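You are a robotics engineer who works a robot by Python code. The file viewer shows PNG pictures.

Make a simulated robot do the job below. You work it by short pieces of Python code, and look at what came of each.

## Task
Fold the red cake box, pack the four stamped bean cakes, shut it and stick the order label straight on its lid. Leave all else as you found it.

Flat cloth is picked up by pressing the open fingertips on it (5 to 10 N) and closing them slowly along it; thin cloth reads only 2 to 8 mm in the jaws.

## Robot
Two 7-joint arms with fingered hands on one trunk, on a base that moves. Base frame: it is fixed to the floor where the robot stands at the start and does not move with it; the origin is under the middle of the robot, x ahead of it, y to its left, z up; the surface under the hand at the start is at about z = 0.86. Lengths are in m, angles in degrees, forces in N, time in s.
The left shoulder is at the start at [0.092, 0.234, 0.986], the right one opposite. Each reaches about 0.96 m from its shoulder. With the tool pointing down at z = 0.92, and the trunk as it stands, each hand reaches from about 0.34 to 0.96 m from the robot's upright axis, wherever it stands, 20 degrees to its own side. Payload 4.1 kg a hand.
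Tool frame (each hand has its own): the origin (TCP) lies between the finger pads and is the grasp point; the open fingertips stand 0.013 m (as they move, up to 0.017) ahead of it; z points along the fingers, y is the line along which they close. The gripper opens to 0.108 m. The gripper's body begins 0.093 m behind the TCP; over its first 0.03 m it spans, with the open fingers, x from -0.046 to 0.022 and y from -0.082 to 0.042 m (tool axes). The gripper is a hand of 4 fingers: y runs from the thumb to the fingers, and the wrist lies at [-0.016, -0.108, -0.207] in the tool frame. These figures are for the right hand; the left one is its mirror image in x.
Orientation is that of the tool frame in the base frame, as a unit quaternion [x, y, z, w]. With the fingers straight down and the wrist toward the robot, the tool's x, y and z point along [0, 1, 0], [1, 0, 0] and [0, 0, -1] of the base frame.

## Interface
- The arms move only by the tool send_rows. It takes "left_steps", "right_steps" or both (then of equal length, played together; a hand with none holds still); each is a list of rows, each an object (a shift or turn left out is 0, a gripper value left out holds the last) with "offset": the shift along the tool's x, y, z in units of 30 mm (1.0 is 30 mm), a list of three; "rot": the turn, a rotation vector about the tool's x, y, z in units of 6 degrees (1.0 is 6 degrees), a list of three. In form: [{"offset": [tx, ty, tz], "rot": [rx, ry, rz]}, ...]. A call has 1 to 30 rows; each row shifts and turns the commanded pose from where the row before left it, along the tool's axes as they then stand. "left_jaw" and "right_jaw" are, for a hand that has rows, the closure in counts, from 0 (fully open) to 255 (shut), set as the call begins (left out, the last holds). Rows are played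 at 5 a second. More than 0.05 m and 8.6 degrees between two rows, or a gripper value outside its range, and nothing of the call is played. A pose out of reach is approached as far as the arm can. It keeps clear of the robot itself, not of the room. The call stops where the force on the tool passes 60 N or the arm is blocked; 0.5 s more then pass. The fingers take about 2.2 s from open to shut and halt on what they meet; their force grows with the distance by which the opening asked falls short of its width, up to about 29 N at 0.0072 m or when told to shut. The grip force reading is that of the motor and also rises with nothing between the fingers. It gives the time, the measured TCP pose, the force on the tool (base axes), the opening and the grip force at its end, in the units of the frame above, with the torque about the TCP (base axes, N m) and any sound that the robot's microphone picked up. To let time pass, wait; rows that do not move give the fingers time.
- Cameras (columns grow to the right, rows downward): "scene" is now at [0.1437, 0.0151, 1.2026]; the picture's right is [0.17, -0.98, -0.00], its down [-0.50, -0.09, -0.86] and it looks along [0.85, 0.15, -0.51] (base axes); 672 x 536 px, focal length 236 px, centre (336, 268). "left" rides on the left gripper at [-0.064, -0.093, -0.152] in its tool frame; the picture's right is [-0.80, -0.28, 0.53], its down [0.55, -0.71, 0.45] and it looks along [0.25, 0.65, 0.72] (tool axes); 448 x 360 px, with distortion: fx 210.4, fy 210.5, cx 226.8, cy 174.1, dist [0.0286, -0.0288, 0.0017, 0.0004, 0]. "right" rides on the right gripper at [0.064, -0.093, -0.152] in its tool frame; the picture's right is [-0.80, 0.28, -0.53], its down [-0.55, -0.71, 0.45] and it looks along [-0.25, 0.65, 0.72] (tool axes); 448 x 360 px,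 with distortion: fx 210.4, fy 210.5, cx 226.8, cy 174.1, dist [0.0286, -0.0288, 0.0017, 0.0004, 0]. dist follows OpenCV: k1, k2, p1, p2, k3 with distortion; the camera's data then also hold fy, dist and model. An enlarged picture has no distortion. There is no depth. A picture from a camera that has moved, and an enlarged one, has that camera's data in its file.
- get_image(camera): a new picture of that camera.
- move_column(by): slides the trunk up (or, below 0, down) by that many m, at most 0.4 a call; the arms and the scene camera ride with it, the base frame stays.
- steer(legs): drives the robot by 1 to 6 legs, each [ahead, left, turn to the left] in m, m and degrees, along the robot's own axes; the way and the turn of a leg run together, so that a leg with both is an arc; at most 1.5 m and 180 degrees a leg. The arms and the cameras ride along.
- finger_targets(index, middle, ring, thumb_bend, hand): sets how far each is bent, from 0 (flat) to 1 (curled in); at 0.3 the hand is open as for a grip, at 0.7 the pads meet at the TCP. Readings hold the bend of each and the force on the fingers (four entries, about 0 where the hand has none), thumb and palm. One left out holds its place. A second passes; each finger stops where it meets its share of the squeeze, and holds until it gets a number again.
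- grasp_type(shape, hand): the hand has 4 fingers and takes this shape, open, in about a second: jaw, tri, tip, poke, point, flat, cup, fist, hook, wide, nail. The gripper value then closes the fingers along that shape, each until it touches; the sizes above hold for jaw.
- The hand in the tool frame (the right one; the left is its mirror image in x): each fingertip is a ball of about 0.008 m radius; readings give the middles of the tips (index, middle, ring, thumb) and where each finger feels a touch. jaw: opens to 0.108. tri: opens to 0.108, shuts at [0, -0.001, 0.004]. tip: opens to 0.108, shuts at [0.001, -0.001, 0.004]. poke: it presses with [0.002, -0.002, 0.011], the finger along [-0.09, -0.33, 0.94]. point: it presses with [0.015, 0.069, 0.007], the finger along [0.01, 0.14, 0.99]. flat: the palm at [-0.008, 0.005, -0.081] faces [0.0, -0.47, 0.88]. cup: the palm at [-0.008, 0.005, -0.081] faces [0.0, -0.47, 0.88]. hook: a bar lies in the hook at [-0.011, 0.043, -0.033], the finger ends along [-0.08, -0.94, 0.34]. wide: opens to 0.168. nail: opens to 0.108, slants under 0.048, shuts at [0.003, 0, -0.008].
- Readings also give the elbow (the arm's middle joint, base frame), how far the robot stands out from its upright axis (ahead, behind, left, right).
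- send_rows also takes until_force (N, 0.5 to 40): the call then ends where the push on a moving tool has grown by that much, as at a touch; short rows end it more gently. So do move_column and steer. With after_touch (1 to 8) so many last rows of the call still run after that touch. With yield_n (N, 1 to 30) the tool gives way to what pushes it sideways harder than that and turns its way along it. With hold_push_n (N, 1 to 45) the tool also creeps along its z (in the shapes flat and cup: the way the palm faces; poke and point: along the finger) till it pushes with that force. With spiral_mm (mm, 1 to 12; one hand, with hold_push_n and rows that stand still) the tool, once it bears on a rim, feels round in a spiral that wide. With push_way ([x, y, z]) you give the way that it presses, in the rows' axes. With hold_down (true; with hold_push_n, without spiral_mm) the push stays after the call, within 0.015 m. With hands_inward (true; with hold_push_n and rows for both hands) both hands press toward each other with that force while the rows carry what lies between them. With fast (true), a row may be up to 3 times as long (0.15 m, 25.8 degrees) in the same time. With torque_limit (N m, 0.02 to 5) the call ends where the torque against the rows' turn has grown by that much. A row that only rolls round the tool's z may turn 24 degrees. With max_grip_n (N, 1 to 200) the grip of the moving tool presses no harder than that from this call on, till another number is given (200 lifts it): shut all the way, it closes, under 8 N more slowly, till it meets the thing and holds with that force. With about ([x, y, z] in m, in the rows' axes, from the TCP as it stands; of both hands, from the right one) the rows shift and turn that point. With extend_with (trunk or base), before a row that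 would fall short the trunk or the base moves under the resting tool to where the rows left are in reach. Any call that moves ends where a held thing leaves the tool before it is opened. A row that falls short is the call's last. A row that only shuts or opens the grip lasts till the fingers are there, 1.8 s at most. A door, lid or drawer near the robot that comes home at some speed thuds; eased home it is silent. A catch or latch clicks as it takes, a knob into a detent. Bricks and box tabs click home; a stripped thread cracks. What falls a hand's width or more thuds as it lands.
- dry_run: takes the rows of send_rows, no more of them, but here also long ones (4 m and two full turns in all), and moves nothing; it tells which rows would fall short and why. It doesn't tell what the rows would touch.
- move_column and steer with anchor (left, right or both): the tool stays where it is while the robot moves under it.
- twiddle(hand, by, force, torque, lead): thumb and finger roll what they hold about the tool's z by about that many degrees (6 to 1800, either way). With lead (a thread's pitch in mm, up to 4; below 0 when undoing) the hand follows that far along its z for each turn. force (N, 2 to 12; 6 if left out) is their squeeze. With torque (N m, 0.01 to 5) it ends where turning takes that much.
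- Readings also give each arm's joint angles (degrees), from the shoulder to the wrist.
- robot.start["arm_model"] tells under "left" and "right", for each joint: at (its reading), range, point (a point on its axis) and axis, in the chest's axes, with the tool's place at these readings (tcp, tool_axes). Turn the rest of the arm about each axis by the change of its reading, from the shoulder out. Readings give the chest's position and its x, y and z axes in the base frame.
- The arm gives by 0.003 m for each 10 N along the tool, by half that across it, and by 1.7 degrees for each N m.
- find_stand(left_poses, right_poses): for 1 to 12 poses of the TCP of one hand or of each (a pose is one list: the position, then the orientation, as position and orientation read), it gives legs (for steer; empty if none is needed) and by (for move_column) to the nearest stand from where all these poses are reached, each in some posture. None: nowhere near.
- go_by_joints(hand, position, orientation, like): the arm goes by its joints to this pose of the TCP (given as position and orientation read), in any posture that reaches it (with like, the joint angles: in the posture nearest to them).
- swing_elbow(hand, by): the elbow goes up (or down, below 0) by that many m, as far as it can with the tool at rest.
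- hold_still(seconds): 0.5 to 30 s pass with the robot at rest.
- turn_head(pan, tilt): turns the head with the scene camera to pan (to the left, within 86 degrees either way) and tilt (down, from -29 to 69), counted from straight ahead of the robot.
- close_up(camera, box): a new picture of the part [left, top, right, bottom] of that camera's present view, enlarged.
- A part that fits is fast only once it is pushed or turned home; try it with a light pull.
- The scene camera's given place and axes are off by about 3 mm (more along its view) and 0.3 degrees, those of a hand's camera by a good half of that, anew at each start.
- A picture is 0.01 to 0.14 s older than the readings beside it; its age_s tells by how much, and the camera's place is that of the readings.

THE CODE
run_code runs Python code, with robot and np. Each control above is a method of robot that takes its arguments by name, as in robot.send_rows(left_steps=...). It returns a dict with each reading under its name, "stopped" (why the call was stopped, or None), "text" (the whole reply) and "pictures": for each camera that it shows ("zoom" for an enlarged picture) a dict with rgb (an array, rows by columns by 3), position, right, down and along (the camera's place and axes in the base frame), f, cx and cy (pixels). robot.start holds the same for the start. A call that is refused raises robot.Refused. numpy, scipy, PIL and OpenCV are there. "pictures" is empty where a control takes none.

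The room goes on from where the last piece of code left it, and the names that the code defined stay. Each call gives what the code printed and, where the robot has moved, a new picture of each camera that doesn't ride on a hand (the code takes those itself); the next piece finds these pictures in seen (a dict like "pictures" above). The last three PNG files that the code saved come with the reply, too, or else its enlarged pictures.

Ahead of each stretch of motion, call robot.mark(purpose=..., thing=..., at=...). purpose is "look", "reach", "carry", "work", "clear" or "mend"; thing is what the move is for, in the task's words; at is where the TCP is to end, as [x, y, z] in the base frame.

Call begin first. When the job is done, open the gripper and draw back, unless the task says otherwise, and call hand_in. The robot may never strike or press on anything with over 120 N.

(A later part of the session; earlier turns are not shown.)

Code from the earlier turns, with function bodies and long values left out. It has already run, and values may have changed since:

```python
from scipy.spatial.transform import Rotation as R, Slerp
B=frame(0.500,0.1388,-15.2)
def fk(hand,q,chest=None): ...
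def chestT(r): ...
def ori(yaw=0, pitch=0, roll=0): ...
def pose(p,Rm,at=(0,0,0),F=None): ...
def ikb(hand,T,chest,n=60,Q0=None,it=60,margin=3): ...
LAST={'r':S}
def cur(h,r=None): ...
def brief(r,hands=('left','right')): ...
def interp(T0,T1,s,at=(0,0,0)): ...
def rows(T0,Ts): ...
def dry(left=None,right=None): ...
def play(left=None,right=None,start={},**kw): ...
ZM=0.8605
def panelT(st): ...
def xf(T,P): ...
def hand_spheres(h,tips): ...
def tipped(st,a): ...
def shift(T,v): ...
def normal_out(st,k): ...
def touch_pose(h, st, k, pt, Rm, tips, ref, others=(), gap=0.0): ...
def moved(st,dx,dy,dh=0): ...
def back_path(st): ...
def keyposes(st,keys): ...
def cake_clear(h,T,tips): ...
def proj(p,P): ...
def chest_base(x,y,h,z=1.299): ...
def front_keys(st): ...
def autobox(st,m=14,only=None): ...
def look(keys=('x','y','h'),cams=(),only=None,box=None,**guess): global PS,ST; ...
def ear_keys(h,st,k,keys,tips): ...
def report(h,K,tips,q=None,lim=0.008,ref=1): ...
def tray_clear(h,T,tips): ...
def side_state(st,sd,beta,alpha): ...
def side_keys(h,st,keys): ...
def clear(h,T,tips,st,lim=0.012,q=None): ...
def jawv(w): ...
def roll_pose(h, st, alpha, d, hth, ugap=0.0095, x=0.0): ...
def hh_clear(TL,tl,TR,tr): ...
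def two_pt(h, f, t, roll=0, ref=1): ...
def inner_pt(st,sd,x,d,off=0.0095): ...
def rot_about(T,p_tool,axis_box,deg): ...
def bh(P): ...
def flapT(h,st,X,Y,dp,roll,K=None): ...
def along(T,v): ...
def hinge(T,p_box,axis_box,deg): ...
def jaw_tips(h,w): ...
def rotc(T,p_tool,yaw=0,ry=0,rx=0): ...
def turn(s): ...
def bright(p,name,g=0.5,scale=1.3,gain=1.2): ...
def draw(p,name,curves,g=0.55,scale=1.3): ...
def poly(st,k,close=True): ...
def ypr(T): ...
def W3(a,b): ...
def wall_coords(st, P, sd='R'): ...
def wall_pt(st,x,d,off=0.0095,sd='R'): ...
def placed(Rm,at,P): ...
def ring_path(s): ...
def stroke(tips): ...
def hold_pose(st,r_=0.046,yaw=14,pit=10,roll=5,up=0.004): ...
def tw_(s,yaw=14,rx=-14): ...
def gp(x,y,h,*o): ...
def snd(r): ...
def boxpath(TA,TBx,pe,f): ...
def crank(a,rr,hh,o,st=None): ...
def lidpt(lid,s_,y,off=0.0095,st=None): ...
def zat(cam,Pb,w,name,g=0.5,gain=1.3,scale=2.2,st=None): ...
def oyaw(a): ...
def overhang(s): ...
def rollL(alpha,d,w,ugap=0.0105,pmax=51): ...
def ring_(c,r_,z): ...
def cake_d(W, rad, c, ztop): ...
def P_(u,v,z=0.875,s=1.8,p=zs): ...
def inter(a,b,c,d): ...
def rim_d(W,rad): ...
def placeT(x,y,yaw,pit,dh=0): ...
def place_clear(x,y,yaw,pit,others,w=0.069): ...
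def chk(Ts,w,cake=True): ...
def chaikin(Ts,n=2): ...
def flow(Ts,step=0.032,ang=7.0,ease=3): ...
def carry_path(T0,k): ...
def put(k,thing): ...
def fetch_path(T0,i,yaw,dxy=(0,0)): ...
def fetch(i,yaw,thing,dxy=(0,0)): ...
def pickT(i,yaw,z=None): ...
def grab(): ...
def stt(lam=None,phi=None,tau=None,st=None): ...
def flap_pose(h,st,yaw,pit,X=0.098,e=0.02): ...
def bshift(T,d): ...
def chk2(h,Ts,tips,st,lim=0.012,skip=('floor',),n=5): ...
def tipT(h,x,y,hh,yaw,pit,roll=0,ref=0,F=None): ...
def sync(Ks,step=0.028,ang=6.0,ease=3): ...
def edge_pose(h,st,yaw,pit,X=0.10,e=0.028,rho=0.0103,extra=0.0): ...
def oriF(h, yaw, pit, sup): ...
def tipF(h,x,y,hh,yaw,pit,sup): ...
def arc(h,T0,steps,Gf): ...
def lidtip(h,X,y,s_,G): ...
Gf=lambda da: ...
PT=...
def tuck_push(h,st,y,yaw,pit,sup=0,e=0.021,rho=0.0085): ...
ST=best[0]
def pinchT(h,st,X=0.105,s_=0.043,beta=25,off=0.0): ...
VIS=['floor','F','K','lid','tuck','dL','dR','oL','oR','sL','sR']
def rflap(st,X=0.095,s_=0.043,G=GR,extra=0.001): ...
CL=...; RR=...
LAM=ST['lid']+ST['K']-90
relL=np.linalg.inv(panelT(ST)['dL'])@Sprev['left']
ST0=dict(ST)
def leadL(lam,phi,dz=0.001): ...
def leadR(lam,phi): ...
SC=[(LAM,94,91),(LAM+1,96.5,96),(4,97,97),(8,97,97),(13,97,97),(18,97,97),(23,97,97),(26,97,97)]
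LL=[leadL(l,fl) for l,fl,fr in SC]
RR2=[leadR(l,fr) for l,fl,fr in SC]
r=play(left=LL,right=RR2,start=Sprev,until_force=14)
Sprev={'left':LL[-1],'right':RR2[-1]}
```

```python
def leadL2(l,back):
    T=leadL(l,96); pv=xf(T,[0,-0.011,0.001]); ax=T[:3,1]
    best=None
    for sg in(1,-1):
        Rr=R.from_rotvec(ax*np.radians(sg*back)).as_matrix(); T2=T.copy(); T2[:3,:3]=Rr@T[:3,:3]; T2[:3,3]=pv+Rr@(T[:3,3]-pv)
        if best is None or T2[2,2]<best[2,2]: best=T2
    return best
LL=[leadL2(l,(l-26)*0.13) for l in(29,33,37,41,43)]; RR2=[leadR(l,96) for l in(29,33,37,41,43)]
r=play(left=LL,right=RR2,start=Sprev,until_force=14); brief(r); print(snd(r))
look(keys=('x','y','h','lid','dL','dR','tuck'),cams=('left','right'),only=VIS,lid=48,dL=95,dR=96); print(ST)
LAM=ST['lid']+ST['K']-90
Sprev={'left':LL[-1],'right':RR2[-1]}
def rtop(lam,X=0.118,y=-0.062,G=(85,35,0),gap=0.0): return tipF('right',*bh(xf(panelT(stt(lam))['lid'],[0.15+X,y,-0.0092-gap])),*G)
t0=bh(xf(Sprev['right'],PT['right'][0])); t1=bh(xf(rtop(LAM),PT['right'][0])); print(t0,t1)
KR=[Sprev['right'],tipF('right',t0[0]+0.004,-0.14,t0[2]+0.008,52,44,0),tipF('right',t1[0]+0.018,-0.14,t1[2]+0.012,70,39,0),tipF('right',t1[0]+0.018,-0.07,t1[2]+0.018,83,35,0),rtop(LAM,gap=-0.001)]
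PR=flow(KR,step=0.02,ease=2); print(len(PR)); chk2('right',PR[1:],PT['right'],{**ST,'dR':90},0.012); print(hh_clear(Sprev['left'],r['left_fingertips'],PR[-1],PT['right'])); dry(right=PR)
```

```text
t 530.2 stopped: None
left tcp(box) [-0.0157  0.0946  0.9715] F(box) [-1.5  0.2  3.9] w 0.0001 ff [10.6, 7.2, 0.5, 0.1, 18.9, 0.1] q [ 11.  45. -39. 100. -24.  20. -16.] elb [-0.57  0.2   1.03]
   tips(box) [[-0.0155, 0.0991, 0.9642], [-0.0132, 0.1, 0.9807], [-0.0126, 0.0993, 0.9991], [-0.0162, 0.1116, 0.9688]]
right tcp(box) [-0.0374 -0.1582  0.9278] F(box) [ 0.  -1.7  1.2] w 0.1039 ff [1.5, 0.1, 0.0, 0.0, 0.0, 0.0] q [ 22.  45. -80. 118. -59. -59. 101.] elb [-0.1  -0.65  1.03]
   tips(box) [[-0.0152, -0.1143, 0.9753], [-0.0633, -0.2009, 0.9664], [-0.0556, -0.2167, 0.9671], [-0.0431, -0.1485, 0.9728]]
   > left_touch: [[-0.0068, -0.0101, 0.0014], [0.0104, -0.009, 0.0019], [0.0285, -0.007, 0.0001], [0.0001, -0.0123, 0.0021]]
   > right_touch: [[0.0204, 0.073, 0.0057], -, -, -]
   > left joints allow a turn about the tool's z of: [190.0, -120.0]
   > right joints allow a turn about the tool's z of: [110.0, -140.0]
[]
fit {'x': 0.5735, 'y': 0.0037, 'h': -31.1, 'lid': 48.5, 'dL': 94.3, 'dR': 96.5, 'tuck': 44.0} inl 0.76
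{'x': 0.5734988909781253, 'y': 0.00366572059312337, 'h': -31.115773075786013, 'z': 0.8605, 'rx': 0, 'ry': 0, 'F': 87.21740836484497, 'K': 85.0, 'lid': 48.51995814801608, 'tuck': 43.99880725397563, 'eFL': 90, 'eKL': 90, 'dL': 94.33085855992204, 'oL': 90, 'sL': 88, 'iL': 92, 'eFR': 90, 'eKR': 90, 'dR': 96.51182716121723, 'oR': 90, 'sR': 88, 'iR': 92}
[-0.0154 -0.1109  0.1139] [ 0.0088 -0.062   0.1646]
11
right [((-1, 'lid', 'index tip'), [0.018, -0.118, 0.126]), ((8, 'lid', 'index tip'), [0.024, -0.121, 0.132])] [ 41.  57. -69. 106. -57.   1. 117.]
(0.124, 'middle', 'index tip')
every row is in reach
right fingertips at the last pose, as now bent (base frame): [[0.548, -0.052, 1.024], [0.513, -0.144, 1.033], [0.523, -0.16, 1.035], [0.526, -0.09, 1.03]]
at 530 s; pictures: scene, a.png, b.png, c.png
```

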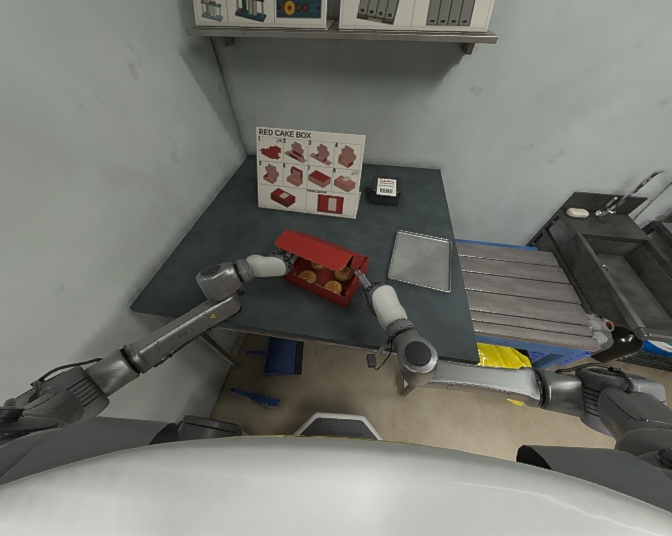

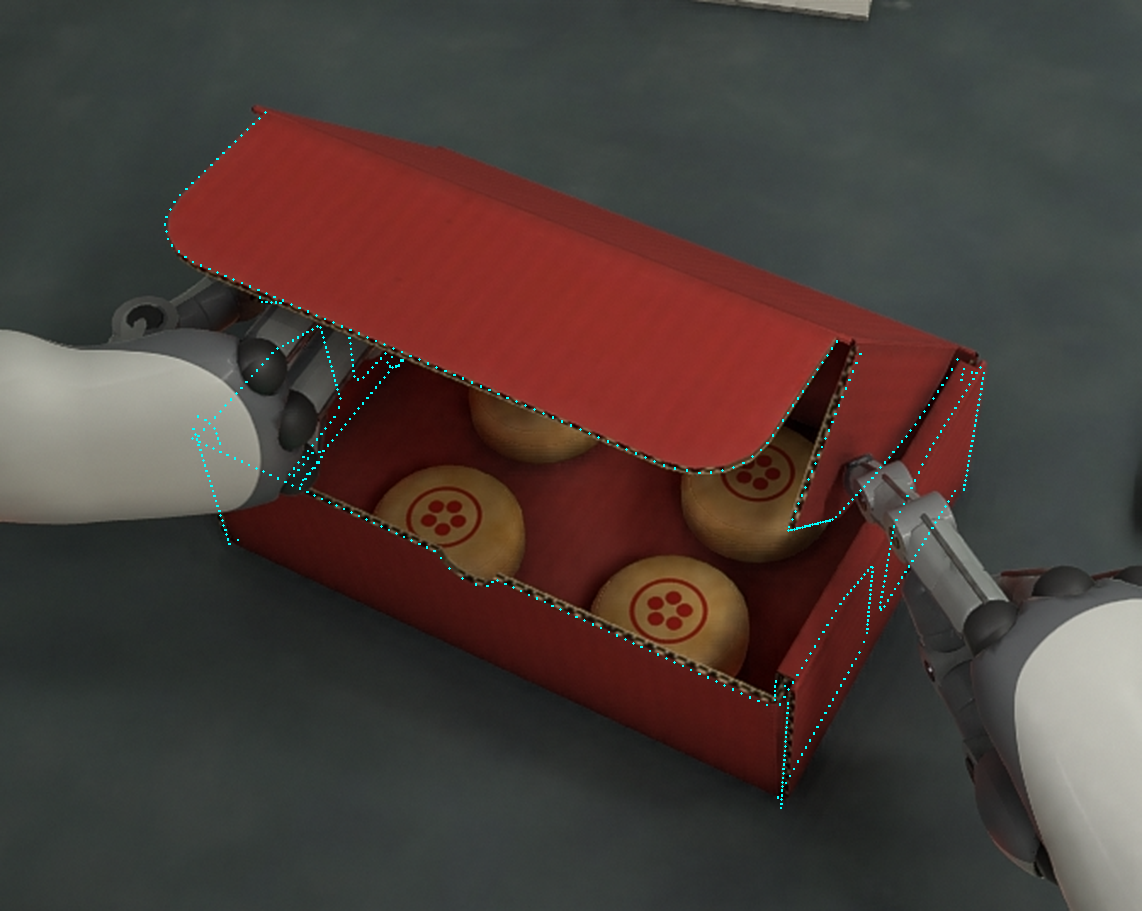

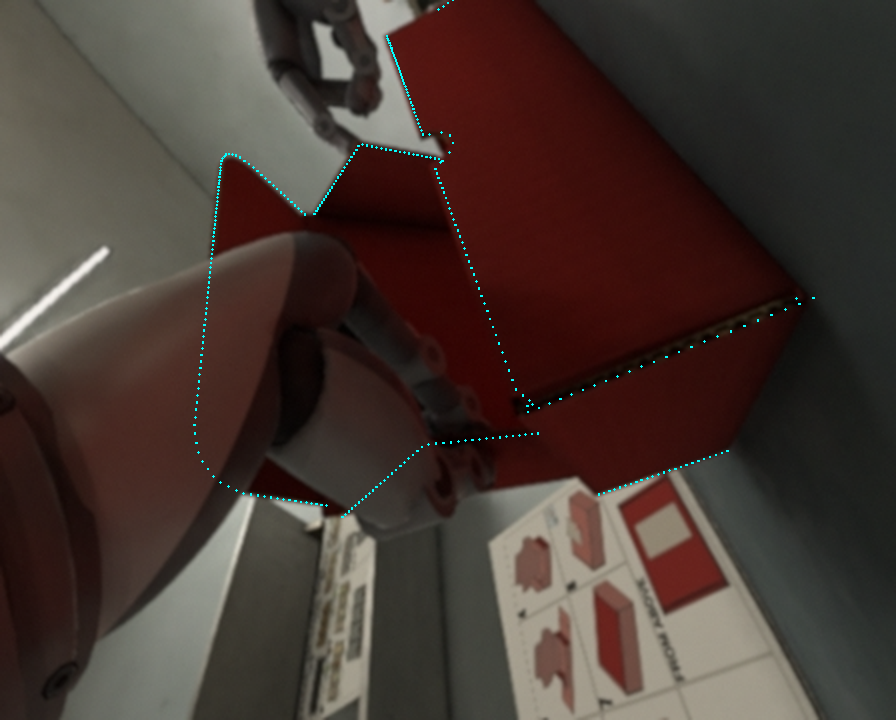

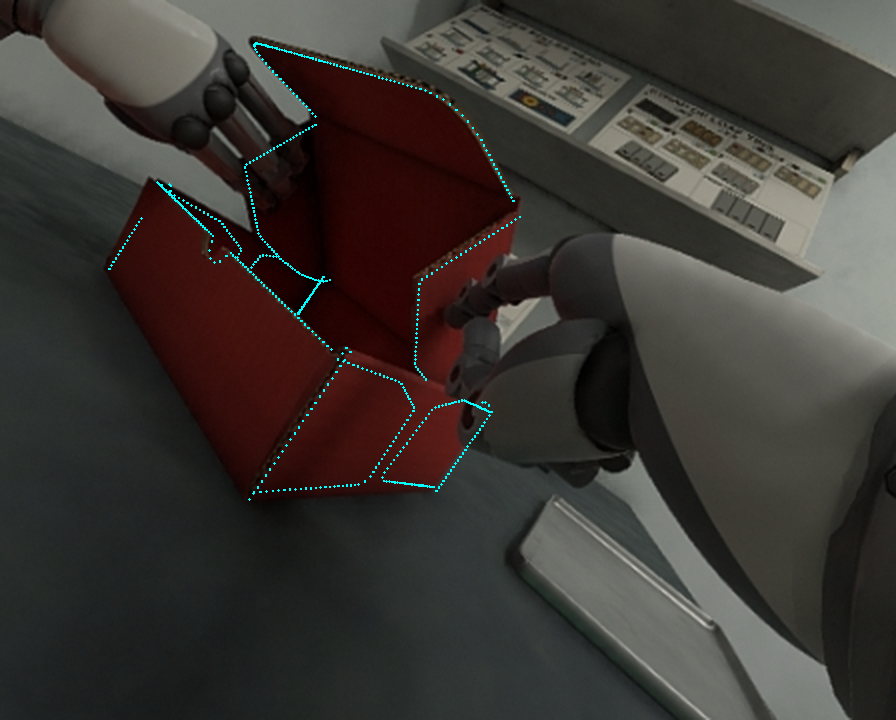

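```python
robot.mark(purpose='reach',thing='lid of the red cake box',at=PR[-1][:3,3].tolist())
r=play(right=PR,start=Sprev); brief(r)
Sprev={'left':LL[-1],'right':PR[-1]}
WC=0.048; JT=jaw_tips('left',WC)
def cornerT(st,s_t,y=0.002,gap=0.0,JT=JT):
    Ts=panelT(st); th=bh(xf(Ts['tuck'],[0.301+s_t,y,-0.0093-gap])); f=(JT[0]+JT[1])/2; d=np.linalg.norm((f-JT[3])[1:])
    Xs=np.arange(0.08,0.155,0.0002); F_=np.array([bh(xf(Ts['lid'],[0.15+X,y,-0.0093-gap])) for X in Xs]); i=np.abs(np.linalg.norm(F_-th,axis=1)-d).argmin()
    v=F_[i]-th; pit=np.degrees(np.arctan2(v[2],v[0]))+np.degrees(np.arctan2((f-JT[3])[2],(f-JT[3])[1]))
    return pose((th[0],th[1],ZM+th[2]),ori(0,pit),at=JT[3]),round(Xs[i],3),round(pit,1)
for lam,tau,s_t in((55,44,0.044),(56,60,0.0435),(57,75,0.043),(58,90,0.042),(59,103,0.041),(64,103,0.041),(70,102,0.041),(74,100,0.041)):
    s=stt(lam,90,tau); T,X,pit=cornerT(s,s_t); q=ikb('left',T,chestT(r),Q0=[[20,40,-40,110,0,0,20]],it=80)[0][0]
    print(lam,tau,X,pit,'tip',bh(xf(panelT(s)['tuck'],[0.369,0,0])),'thumb',bh(xf(T,JT[3])),[c for c in clear('left',T,JT,s,0.008,q=q)],q.round())
```

```text
t 533.0 stopped: None
left tcp(box) [-0.0161  0.0946  0.9712] F(box) [-1.8  0.5  2.4] w 0.0004 ff [10.7, 8.3, 0.4, 0.1, 19.5, 0.0] q [ 11.  45. -39. 100. -24.  20. -17.] elb [-0.57  0.2   1.03]
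   tips(box) [[-0.0159, 0.0991, 0.9639], [-0.0136, 0.1, 0.9804], [-0.0135, 0.099, 0.9971], [-0.0166, 0.1116, 0.9686]]
right tcp(box) [ 0.016  -0.1202  0.9859] F(box) [-0.  -0.1  0. ] w 0.1039 ff [0.3, 0.0, 0.0, 0.0, 0.0, 0.0] q [ 41.  57. -70. 107. -55.   0. 115.] elb [-0.01 -0.66  1.15]
   tips(box) [[0.0061, -0.0647, 1.0247], [0.023, -0.1624, 1.0322], [0.039, -0.1697, 1.034], [0.0058, -0.1086, 1.0297]]
   > left_touch: [[-0.0064, -0.0098, 0.0021], [0.0106, -0.009, 0.0029], -, [-0.0004, -0.0121, 0.0016]]
   > right_touch: [[0.0202, 0.0635, 0.0034], -, -, -]
   > right joints allow a turn about the tool's z of: [140.0, -280.0]
55 44 0.134 -2.5 tip [-0.1075 -0.      0.1487] thumb [-0.0852  0.002   0.1616] [(0, 'lid', 'index tip'), (0, 'lid', 'middle tip'), (0, 'tuck', 'thumb tip'), (3, 'lid', 'ring tip'), (8, 'lid', 'index')] [ 41.  40. -49. 132.  35. -91.  52.]
56 60 0.133 8.9 tip [-0.1029  0.      0.1274] thumb [-0.085   0.002   0.1464] [(0, 'lid', 'index tip'), (0, 'lid', 'middle tip'), (0, 'tuck', 'thumb tip'), (3, 'lid', 'ring tip'), (7, 'lid', 'index')] [ 31.  38. -47. 135.  19. -84.  47.]
57 75 0.129 17.5 tip [-0.0938 -0.      0.1095] thumb [-0.0815  0.002   0.1331] [(0, 'lid', 'index tip'), (0, 'lid', 'middle tip'), (0, 'tuck', 'thumb tip'), (2, 'lid', 'ring tip'), (7, 'lid', 'index')] [ 22.  34. -44. 134.   8. -76.  42.]
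58 90 0.122 22.7 tip [-0.0807 -0.      0.0951] thumb [-0.0748  0.002   0.1221] [(0, 'lid', 'index tip'), (0, 'lid', 'middle tip'), (0, 'tuck', 'thumb tip'), (2, 'lid', 'ring tip'), (6, 'lid', 'index')] [ 17.  32. -43. 133.   2. -69.  39.]
59 103 0.113 23.7 tip [-0.0671  0.      0.0858] thumb [-0.0676  0.002   0.1144] [(0, 'lid', 'index tip'), (0, 'lid', 'middle tip'), (0, 'tuck', 'thumb tip'), (2, 'lid', 'ring tip'), (6, 'lid', 'index')] [ 16.  30. -42. 131.   1. -66.  38.]
64 103 0.113 28.6 tip [-0.0677 -0.      0.0727] thumb [-0.0706  0.002   0.1011] [(0, 'lid', 'index tip'), (0, 'lid', 'middle tip'), (0, 'tuck', 'thumb tip'), (2, 'lid', 'ring tip'), (6, 'lid', 'index')] [ 10.  27. -40. 129.  -4. -58.  34.]
70 102 0.113 34.6 tip [-0.068 -0.     0.057] thumb [-0.0734  0.002   0.0851] [(0, 'lid', 'index tip'), (0, 'lid', 'middle tip'), (0, 'tuck', 'thumb tip'), (2, 'lid', 'ring tip'), (6, 'lid', 'index'), (7, 'F', 'thumb tip')] [  2.  23. -37. 127.  -9. -47.  29.]
74 100 0.115 38.8 tip [-0.0689 -0.      0.0467] thumb [-0.0753  0.002   0.0745] [(0, 'lid', 'index tip'), (0, 'lid', 'middle tip'), (0, 'tuck', 'thumb tip'), (1, 'F', 'thumb tip'), (2, 'F', 'thumb'), (2, 'lid', 'ring tip'), (6, 'lid', 'index')] [ -2.  20. -35. 125. -11. -39.  26.]
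at 533 s; pictures: scene
```

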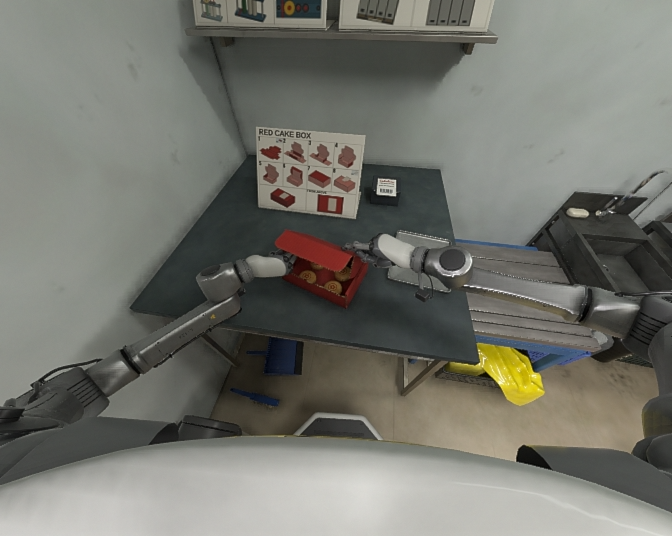

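```python
s55=stt(55,90,44); C0,_,_=cornerT(s55,0.044,gap=0.004)
T0=Sprev['left']
W1=along(T0,(0,0,-0.035)); W2=bshift(along(T0,(0,0,-0.075)),(0,0.012,0.004))
def mid(a,b,s,p): T=interp(a,b,s); T[:3,3]=xf(B,np.array([p[0],p[1],ZM+p[2]])); return T
W3=mid(T0,C0,0.25,(-0.115,0.175,0.165)); W4=mid(T0,C0,0.65,(-0.085,0.11,0.235)); W5=mid(T0,C0,0.97,(-0.056,0.01,0.205))
PL=[T0]+flow([T0,W1,W2,W3,W4,W5,C0],step=0.028,ang=7.5); n=len(PL); print(n,bh(C0[:3,3]))
lams=np.interp(np.arange(n),[0,10,n-6,n],[LAM,LAM,55,55])
PRr=[rtop(l,gap=-0.0015) for l in lams]
q=r['left_joint angles']; C=chestT(r)
for i,(T,l) in enumerate(zip(PL,lams)):
    Q,el=ikb('left',T,C,Q0=[q],it=40); q=Q[0] if len(Q) else q
    print(i,round(l),bh(T[:3,3]).round(3),clear('left',T,JT,stt(l,91),0.012,q=q)[:2],hh_clear(T,JT,PRr[i],PT['right'])[0],np.round(q) if i%4==0 else '')
dry(left=PL,right=PRr)
```

```text
21 [-0.0537 -0.0006  0.1687]
0 44 [-0.017  0.094  0.109] [(10, 'dL', 'thumb tip'), (11, 'lid', 'ring tip')] 0.101 [ 11.  45. -39.  99. -24.  20. -17.]
1 44 [-0.026  0.093  0.11 ] [(9, 'dL', 'thumb tip'), (11, 'dL', 'thumb')] 0.104 
2 44 [-0.044  0.092  0.112] [(8, 'dL', 'thumb tip')] 0.113 
3 44 [-0.071  0.094  0.118] [] 0.129 
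4 44 [-0.091  0.108  0.128] [(11, 'tuck', 'ring')] 0.15 [  0.  52. -34. 110. -23.  18. -14.]
5 44 [-0.101  0.129  0.14 ] [(5, 'tuck', 'ring'), (6, 'tuck', 'ring tip')] 0.169 
6 44 [-0.107  0.148  0.151] [] 0.184 
7 44 [-0.109  0.157  0.163] [] 0.192 
8 44 [-0.108  0.158  0.174] [] 0.194 [  3.  67. -35. 125. -11.  -8.   9.]
9 44 [-0.105  0.153  0.186] [] 0.19 
10 44 [-0.101  0.144  0.198] [] 0.184 
11 46 [-0.096  0.133  0.209] [] 0.176 
12 48 [-0.091  0.12   0.217] [] 0.167 [ 26.  70. -47. 140.  12. -46.  26.]
13 50 [-0.085  0.106  0.222] [] 0.156 
14 53 [-0.08   0.089  0.225] [] 0.143 
15 55 [-0.074  0.071  0.223] [] 0.128 
16 55 [-0.068  0.05   0.217] [] 0.107 [ 61.  66. -75. 140.  29. -65.  61.]
17 55 [-0.062  0.029  0.209] [] 0.085 
18 55 [-0.056  0.009  0.194] [] 0.06 
19 55 [-0.054  0.002  0.177] [(11, 'lid', 'index tip'), (11, 'lid', 'middle tip')] 0.046 
20 55 [-0.054 -0.001  0.169] [(4, 'lid', 'index tip'), (4, 'lid', 'middle tip')] 0.04 [ 62.  55. -75. 134.  37. -72.  73.]
every row is in reach
left fingertips at the last pose, as now bent (base frame): [[0.519, 0.027, 1.026], [0.529, 0.042, 1.026], [0.54, 0.054, 1.028], [0.512, 0.04, 1.026]]
right fingertips at the last pose, as now bent (base frame): [[0.535, -0.045, 1.008], [0.499, -0.136, 1.016], [0.508, -0.152, 1.019], [0.512, -0.082, 1.013]]
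at 533 s; pictures: scene
```

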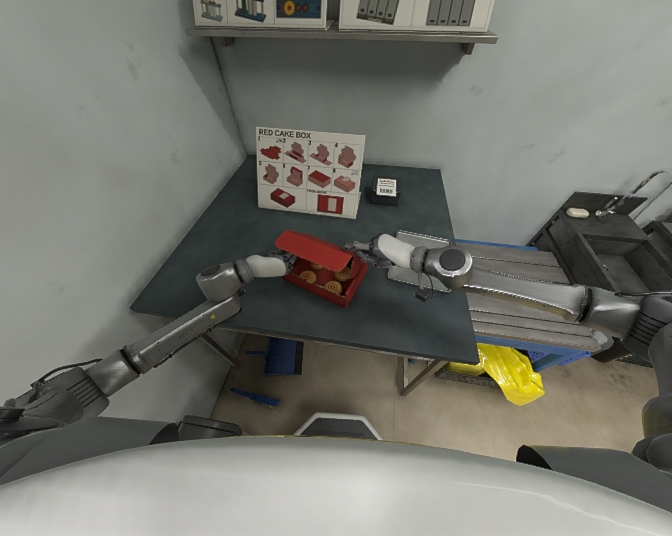

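```python
W3=mid(T0,C0,0.2,(-0.115,0.19,0.135)); W4=mid(T0,C0,0.6,(-0.085,0.125,0.235))
C0,_,_=cornerT(s55,0.044,gap=0.006)
PL=[T0,T0]+flow([T0,W1,W2,W3,W4,W5,C0],step=0.028,ang=7.5); n=len(PL)
lams=np.interp(np.arange(n),[0,11,n-6,n],[LAM,LAM,55,55]); PRr=[rtop(l,gap=-0.0015) for l in lams]
print([clear('left',T,JT,stt(l,91),0.015)[:1] for T,l in zip(PL,lams)])
robot.mark(purpose='reach',thing='tuck flap of the red cake box',at=C0[:3,3].tolist())
r=play(left=PL,right=PRr,start=Sprev,left_jaw=jawv(WC)); brief(r); print(r['left_fingertips'])
look(keys=('x','y','h','lid','tuck'),cams=('left','right'),only=VIS,lid=59,dL=89,dR=89); print(ST)
```

```text
[[(10, 'dL', 'thumb tip')], [(10, 'dL', 'thumb tip')], [(9, 'dL', 'thumb tip')], [(8, 'dL', 'thumb tip')], [], [], [], [], [], [], [], [], [], [], [], [], [], [], [], [], [(13, 'lid', 'index tip')], [(6, 'lid', 'index tip')]]
t 539.3 stopped: None
left tcp(box) [-0.0528 -0.0008  1.0319] F(box) [-0.2 -0.4  0.3] w 0.0488 ff [0.0, 0.0, 0.0, 0.1, 0.0, 0.1] q [ 45.  45. -54. 134.  36. -87.  58.] elb [-0.39  0.25  1.13]
   tips(box) [[-0.0213, -0.0095, 1.0277], [-0.0216, 0.0089, 1.0271], [-0.0204, 0.0259, 1.0316], [-0.0861, 0.0022, 1.0293]]
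right tcp(box) [ 0.001  -0.1193  0.9705] F(box) [0.6 0.6 1.8] w 0.0003 ff [2.1, 0.0, 0.0, 0.0, 0.1, 0.0] q [ 39.  56. -71. 108. -56.  -2. 114.] elb [-0.02 -0.66  1.14]
   tips(box) [[-0.0092, -0.0626, 1.0096], [0.0079, -0.1617, 1.0167], [0.0239, -0.169, 1.0184], [-0.009, -0.1078, 1.0143]]
   > right_touch: [[0.0189, 0.0647, 0.0035], -, -, -]
   > left joints allow a turn about the tool's z of: [240.0, -90.0]
   > right joints allow a turn about the tool's z of: [140.0, -280.0]
[[-0.0087, 0.0315, 0.004], [0.0097, 0.0312, 0.0045], [0.0266, 0.0324, -0.0001], [0.0032, -0.0333, 0.0028]]
fit {'x': 0.5726, 'y': 0.0054, 'h': -31.3, 'lid': 58.8, 'tuck': 43.4} inl 0.81
{'x': 0.5726225680762793, 'y': 0.005379026809073298, 'h': -31.289505643627137, 'z': 0.8605, 'rx': 0, 'ry': 0, 'F': 87.21740836484497, 'K': 85.0, 'lid': 58.79374097917166, 'tuck': 43.353725754871434, 'eFL': 90, 'eKL': 90, 'dL': 89, 'oL': 90, 'sL': 88, 'iL': 92, 'eFR': 90, 'eKR': 90, 'dR': 89, 'oR': 90, 'sR': 88, 'iR': 92}
at 539 s; pictures: scene, a.png, b.png, c.png
```

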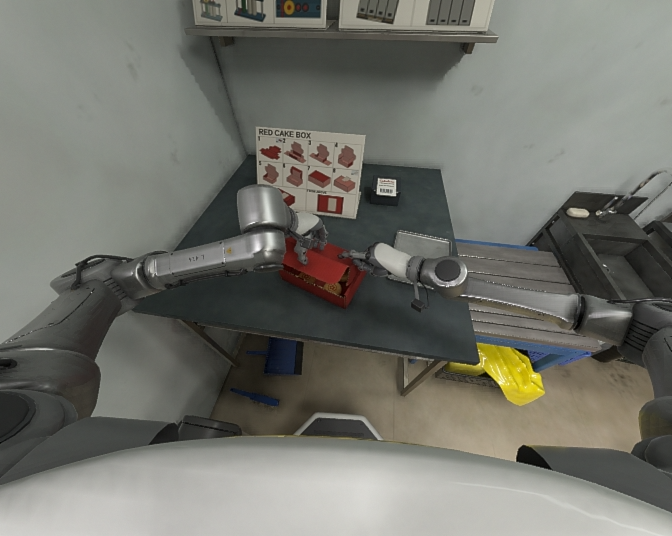

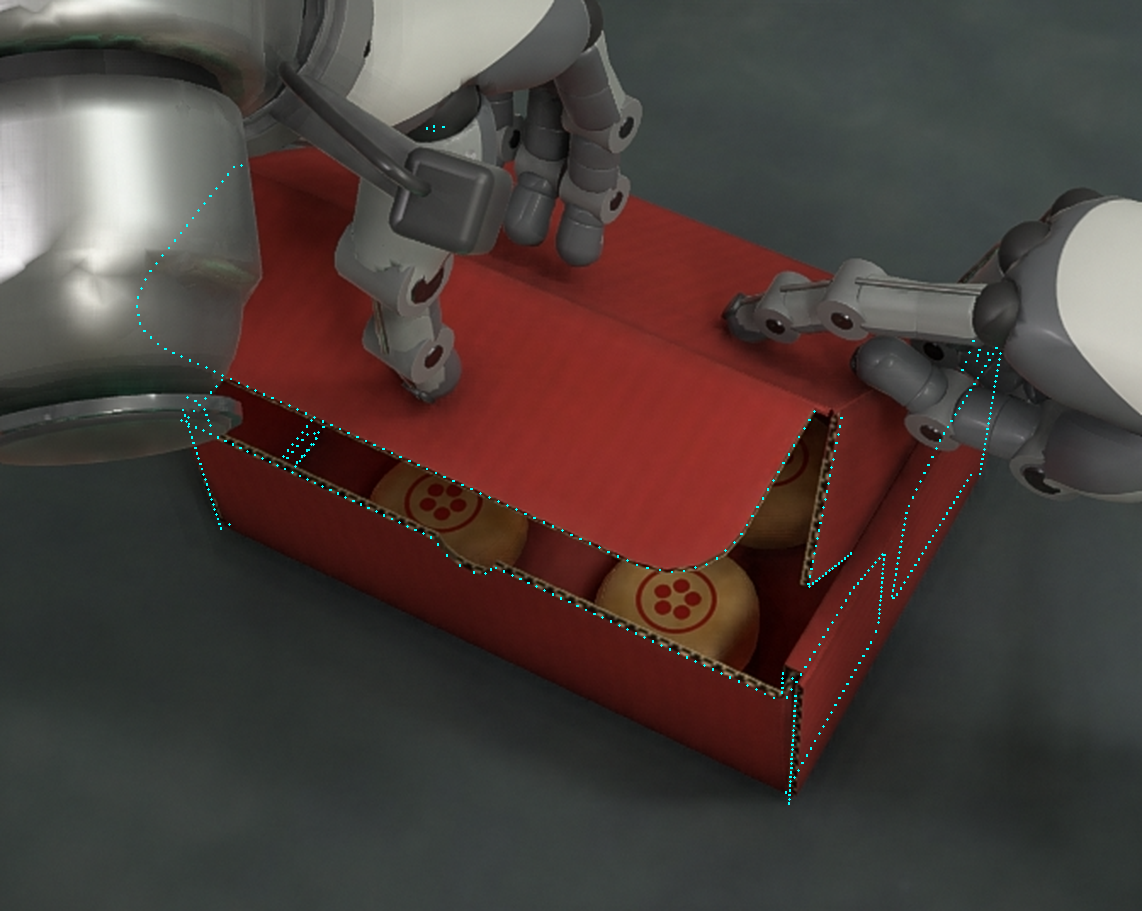

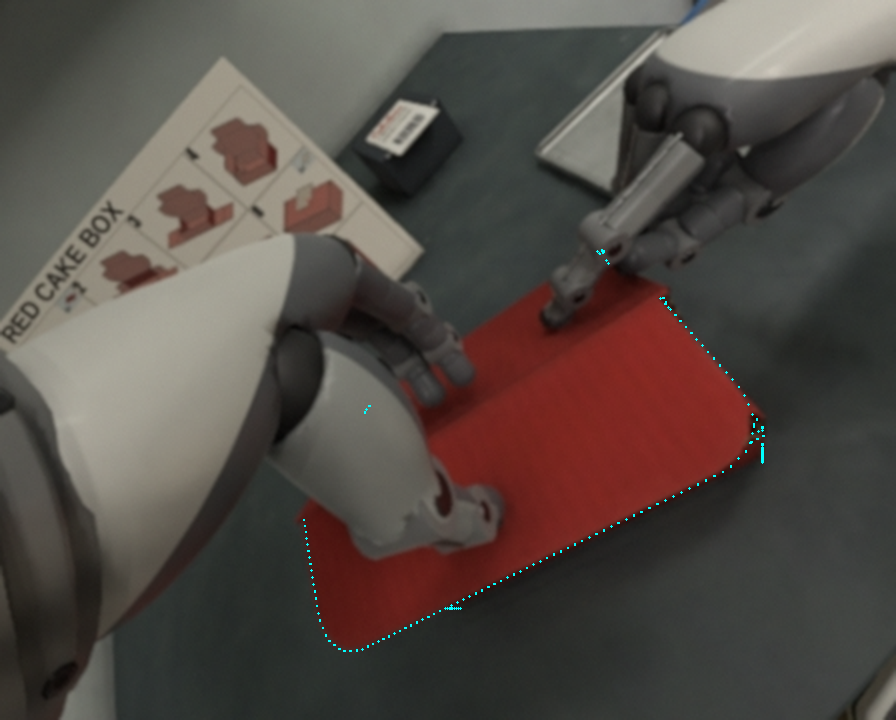

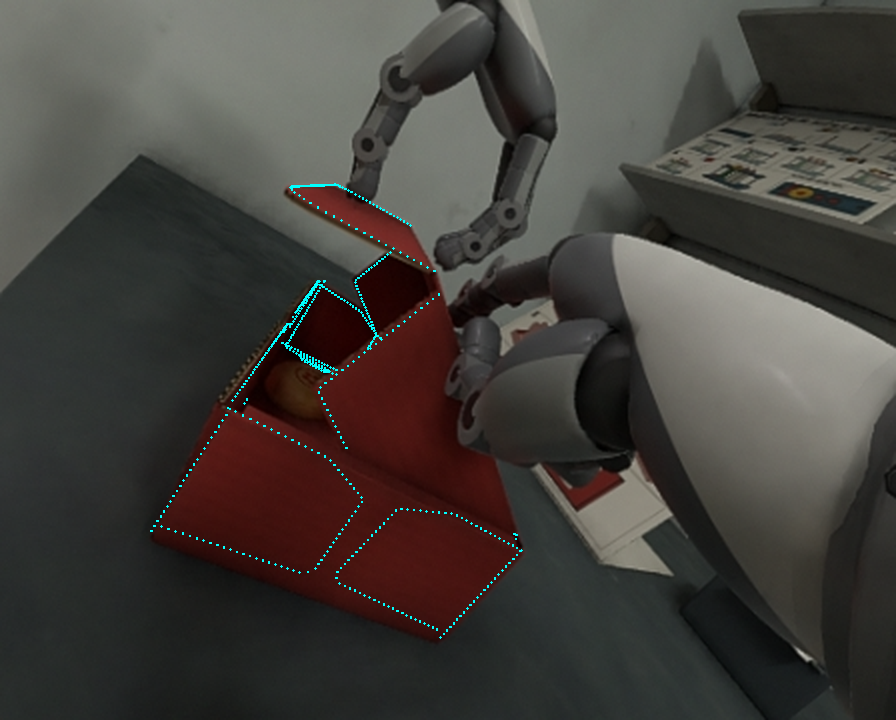

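```python
r=LAST['r']; JT=np.array(r['left_fingertips']); Sprev={'left':PL[-1],'right':PRr[-1]}
s55=stt(55,90,44)
for G in((100,30,0),(105,30,0),(105,20,0),(110,30,0)):
    Tb=tipF('right',*bh(xf(panelT(ST)['K'],[0.077+0.028,-0.006,-0.0085])),*G)
    Q,el=ikb('right',Tb,chestT(r),Q0=[r['right_joint angles']],it=80)
    print(G,bh(xf(Tb,PT['right'][0])),clear('right',Tb,PT['right'],s55,0.02,q=Q[0]),Q[0].round(),hh_clear(cornerT(s55,0.044,JT=JT)[0],JT,Tb,PT['right']))
```

```text
(100, 30, 0) [ 0.0879 -0.006   0.0272] [(-1, 'K', 'index'), (-1, 'K', 'index tip'), (3, 'lid', 'index'), (7, 'table', 'arm'), (9, 'K', 'thumb tip'), (9, 'table', 'thumb'), (10, 'K', 'thumb')] [ 38.  28. -50.  57. -52.  44.  85.] (0.134, 'index tip', 'index')
(105, 30, 0) [ 0.0879 -0.006   0.0272] [(-1, 'K', 'index tip'), (0, 'K', 'index'), (6, 'lid', 'index'), (7, 'table', 'arm'), (9, 'table', 'thumb'), (13, 'K', 'thumb tip'), (15, 'K', 'thumb')] [ 41.  26. -50.  50. -50.  51.  81.] (0.136, 'index tip', 'index')
(105, 20, 0) [ 0.0879 -0.006   0.0272] [(-1, 'K', 'index'), (-1, 'K', 'index tip'), (2, 'lid', 'index'), (12, 'K', 'thumb tip'), (14, 'K', 'thumb'), (20, 'floor', 'index tip')] [ 48.  32. -63.  56. -52.  44.  93.] (0.13, 'index tip', 'index')
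(110, 30, 0) [ 0.0879 -0.006   0.0272] [(-1, 'K', 'index tip'), (0, 'K', 'index'), (8, 'lid', 'index'), (9, 'table', 'arm'), (9, 'table', 'thumb'), (16, 'K', 'thumb tip'), (19, 'K', 'thumb')] [ 44.  24. -51.  42. -48.  58.  76.] (0.138, 'index tip', 'index')
at 539 s; pictures: none, as the robot has not moved
```

```python
GB=(109,22,0)
Tb=tipF('right',*bh(xf(panelT(ST)['K'],[0.077+0.036,-0.006,-0.009])),*GB); tb=bh(xf(Tb,PT['right'][0])); t0=bh(xf(Sprev['right'],PT['right'][0]))
KR=[Sprev['right'],tipF('right',t0[0]+0.018,t0[1],t0[2]+0.014,88,34,0),tipF('right',0.09,-0.04,0.125,100,27,0),tipF('right',0.112,-0.012,0.075,108,22,0),tipF('right',tb[0]+0.012,tb[1],tb[2],*GB),Tb]
PR=flow(KR,step=0.024,ease=2)
C1=cornerT(s55,0.044,JT=JT,gap=-0.0005)[0]
chk2('right',PR[:-1],PT['right'],s55,0.012); print(min(hh_clear(C1,JT,T,PT['right'])[0] for T in PR))
LLc=[interp(Sprev['left'],C1,0.6),C1]; PRR=[Sprev['right']]*1+PR
d=robot.dry_run(right_steps=rows(Sprev['right'],PRR))['text']; print(d[:50])
if d.startswith('every'):
    robot.mark(purpose='reach',thing='back wall of the red cake box',at=Tb[:3,3].tolist())
    r=play(left=LLc,right=PRR,start=Sprev); brief(r)
    look(keys=('x','y','h','lid','tuck'),cams=('left','right'),only=VIS); print(ST)
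```

```text
right [((10, 'K', 'index tip'), [0.134, -0.06, 0.013])] [ 51.  31. -65.  49. -44.  50.  84.]
0.041
every row is in reach
right fingertips at the last
t 542.1 stopped: None
left tcp(box) [-0.0499 -0.0015  1.0245] F(box) [0.6 0.6 2.6] w 0.0472 ff [0.0, 1.6, 0.1, 0.1, 0.8, 0.1] q [ 46.  45. -54. 133.  38. -88.  58.] elb [-0.38  0.25  1.13]
   tips(box) [[-0.0186, -0.01, 1.019], [-0.0186, 0.0084, 1.0182], [-0.0177, 0.0253, 1.023], [-0.0823, 0.0009, 1.0233]]
right tcp(box) [ 0.1212 -0.0607  0.8712] F(box) [ 0.1  0.1 -0.2] w 0.1041 ff [0.7, 0.1, 0.0, 0.0, 0.0, 0.0] q [ 50.  32. -65.  54. -46.  48.  86.] elb [ 0.01 -0.49  1.1 ]
   tips(box) [[0.0874, -0.0059, 0.8965], [0.1408, -0.0855, 0.9257], [0.1582, -0.0852, 0.9289], [0.104, -0.0451, 0.9114]]
   > left_touch: [-, [0.0086, 0.031, 0.0133], -, [0.0003, -0.035, 0.0134]]
   > right_touch: [[0.0209, 0.0709, 0.0026], -, -, -]
   > left joints allow a turn about the tool's z of: [240.0, -90.0]
   > right joints allow a turn about the tool's z of: [230.0, -40.0]
fit {'x': 0.5737, 'y': 0.0059, 'h': -31.2, 'lid': 59.0, 'tuck': 50.1} inl 0.75
{'x': 0.5737054370046406, 'y': 0.005872430629571221, 'h': -31.172782822612984, 'z': 0.8605, 'rx': 0, 'ry': 0, 'F': 87.21740836484497, 'K': 85.0, 'lid': 59.01816834198706, 'tuck': 50.052209174464956, 'eFL': 90, 'eKL': 90, 'dL': 89, 'oL': 90, 'sL': 88, 'iL': 92, 'eFR': 90, 'eKR': 90, 'dR': 89, 'oR': 90, 'sR': 88, 'iR': 92}
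at 542 s; pictures: scene, a.png, b.png, c.png
```

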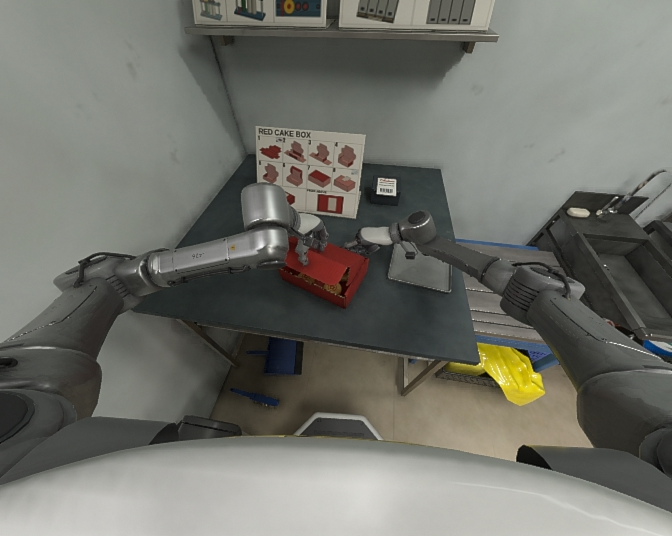

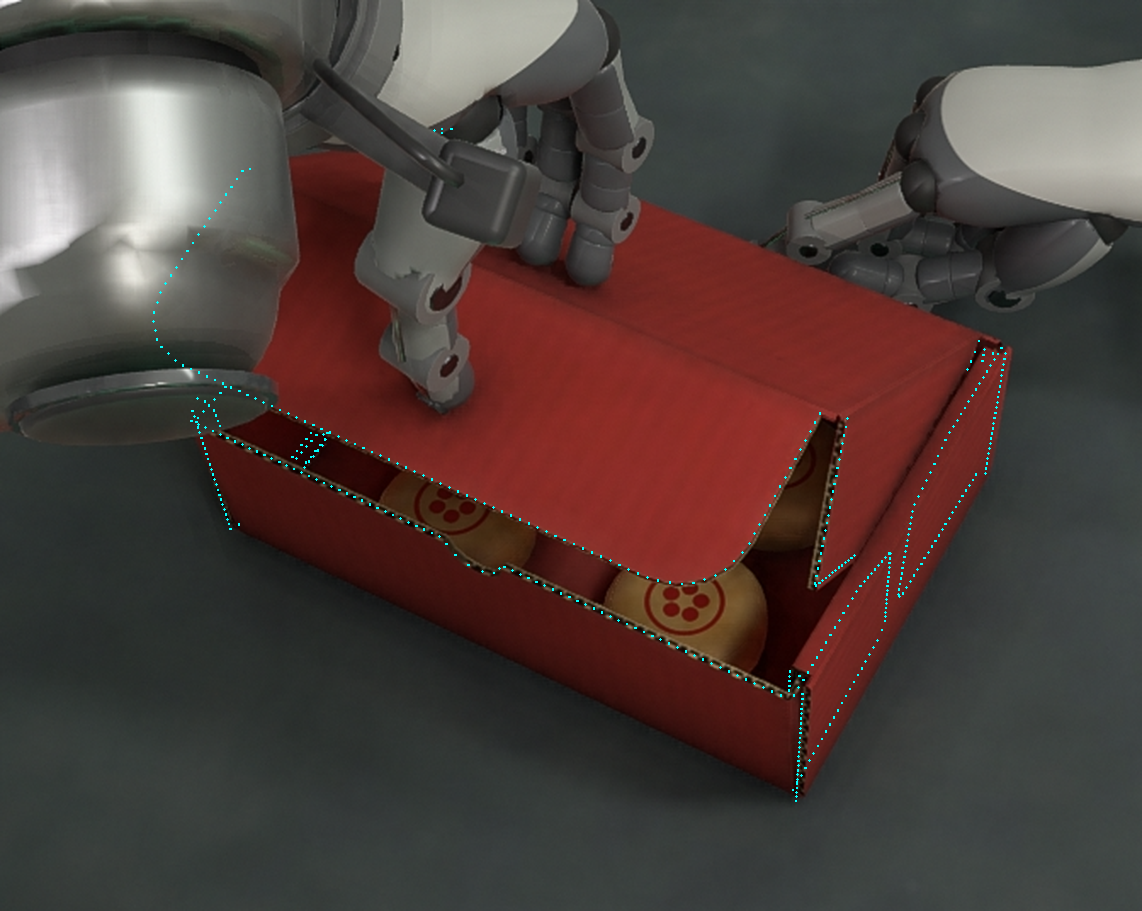

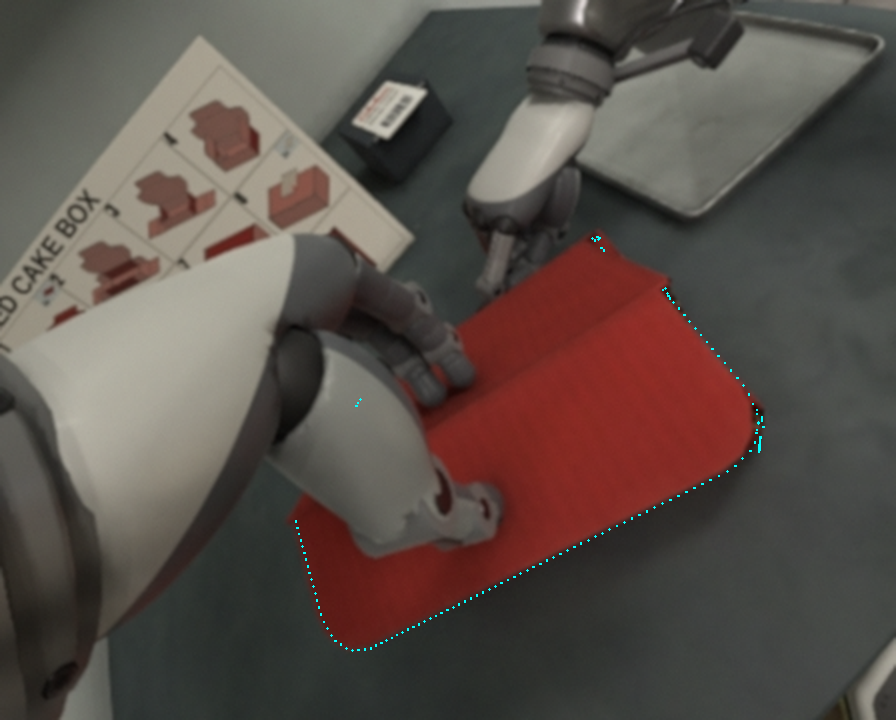

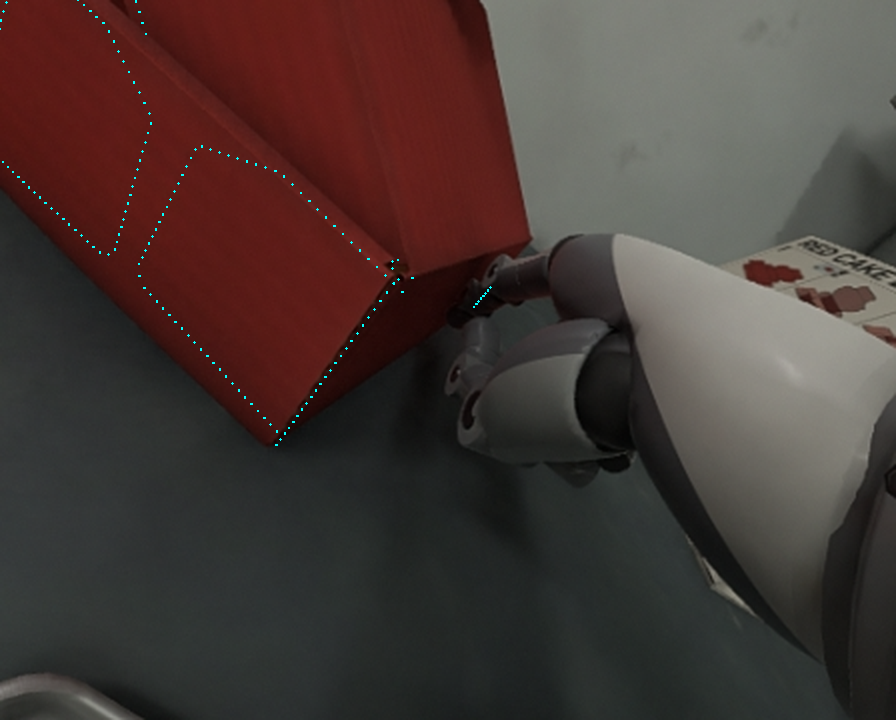

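```python
Sprev={'left':C1,'right':Tb}
SD=[(55,50,0.044),(55.5,59,0.044),(56,68,0.0435),(56.5,77,0.043),(57,86,0.0425),(57.5,94,0.042),(58,101,0.0415),(58,104,0.0415)]
LL=[cornerT(stt(l,89,t),s_,JT=JT,gap=-0.0005)[0] for l,t,s_ in SD]
RB=[bshift(Tb,(-0.003*i/7,0,0)) for i in range(8)]
robot.mark(purpose='work',thing='tuck flap of the red cake box',at=LL[-1][:3,3].tolist())
r=play(left=LL,right=RB,start=Sprev); brief(r); print(snd(r))
look(keys=('x','y','h','lid','tuck'),cams=('left','right'),only=VIS,tuck=100,lid=62); print(ST)
print('tuck tip',bh(xf(panelT(ST)['tuck'],[[0.369,0.08,0],[0.369,-0.08,0]])),'F top',bh(xf(panelT(ST)['F'],[-0.15,0.05,0])))
```

```text
t 544.2 stopped: None
left tcp(box) [-0.0357 -0.0011  0.994 ] F(box) [-4.1 -0.5  2.6] w 0.0498 ff [0.0, 0.0, 0.0, 0.0, 5.2, 0.0] q [ 28.  44. -56. 131.   1. -66.  58.] elb [-0.47  0.22  1.06]
   tips(box) [[-0.0048, -0.0096, 1.0017], [-0.0043, 0.009, 1.0019], [-0.0056, 0.0257, 1.0056], [-0.0658, 0.0023, 0.9797]]
right tcp(box) [ 0.1197 -0.0617  0.8708] F(box) [ 5.  -0.4  0.7] w 0.1041 ff [5.4, 0.0, 0.0, 0.1, 0.0, 0.0] q [ 50.  32. -65.  54. -46.  48.  87.] elb [ 0.01 -0.49  1.11]
   tips(box) [[0.0866, -0.0066, 0.8963], [0.1392, -0.0869, 0.9252], [0.1565, -0.0868, 0.9283], [0.1028, -0.046, 0.9111]]
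   > left_touch: [-, -, -, [0.0035, -0.0278, 0.0067]]
   > right_touch: [[0.0186, 0.072, 0.0042], -, -, -]
   > left joints allow a turn about the tool's z of: [80.0, -80.0]
   > right joints allow a turn about the tool's z of: [240.0, -50.0]
[]
fit {'x': 0.5741, 'y': 0.0044, 'h': -31.9, 'lid': 63.1, 'tuck': 101.7} inl 0.68
{'x': 0.5741145659110636, 'y': 0.004405285531738086, 'h': -31.88464672477423, 'z': 0.8605, 'rx': 0, 'ry': 0, 'F': 87.21740836484497, 'K': 85.0, 'lid': 63.10586146311346, 'tuck': 101.74845471645284, 'eFL': 90, 'eKL': 90, 'dL': 89, 'oL': 90, 'sL': 88, 'iL': 92, 'eFR': 90, 'eKR': 90, 'dR': 89, 'oR': 90, 'sR': 88, 'iR': 92}
tuck tip [[-0.0683  0.08    0.0887]
 [-0.0683 -0.08    0.0887]] F top [-0.0805  0.05    0.0729]
at 544 s; pictures: scene, a.png, b.png, c.png
```

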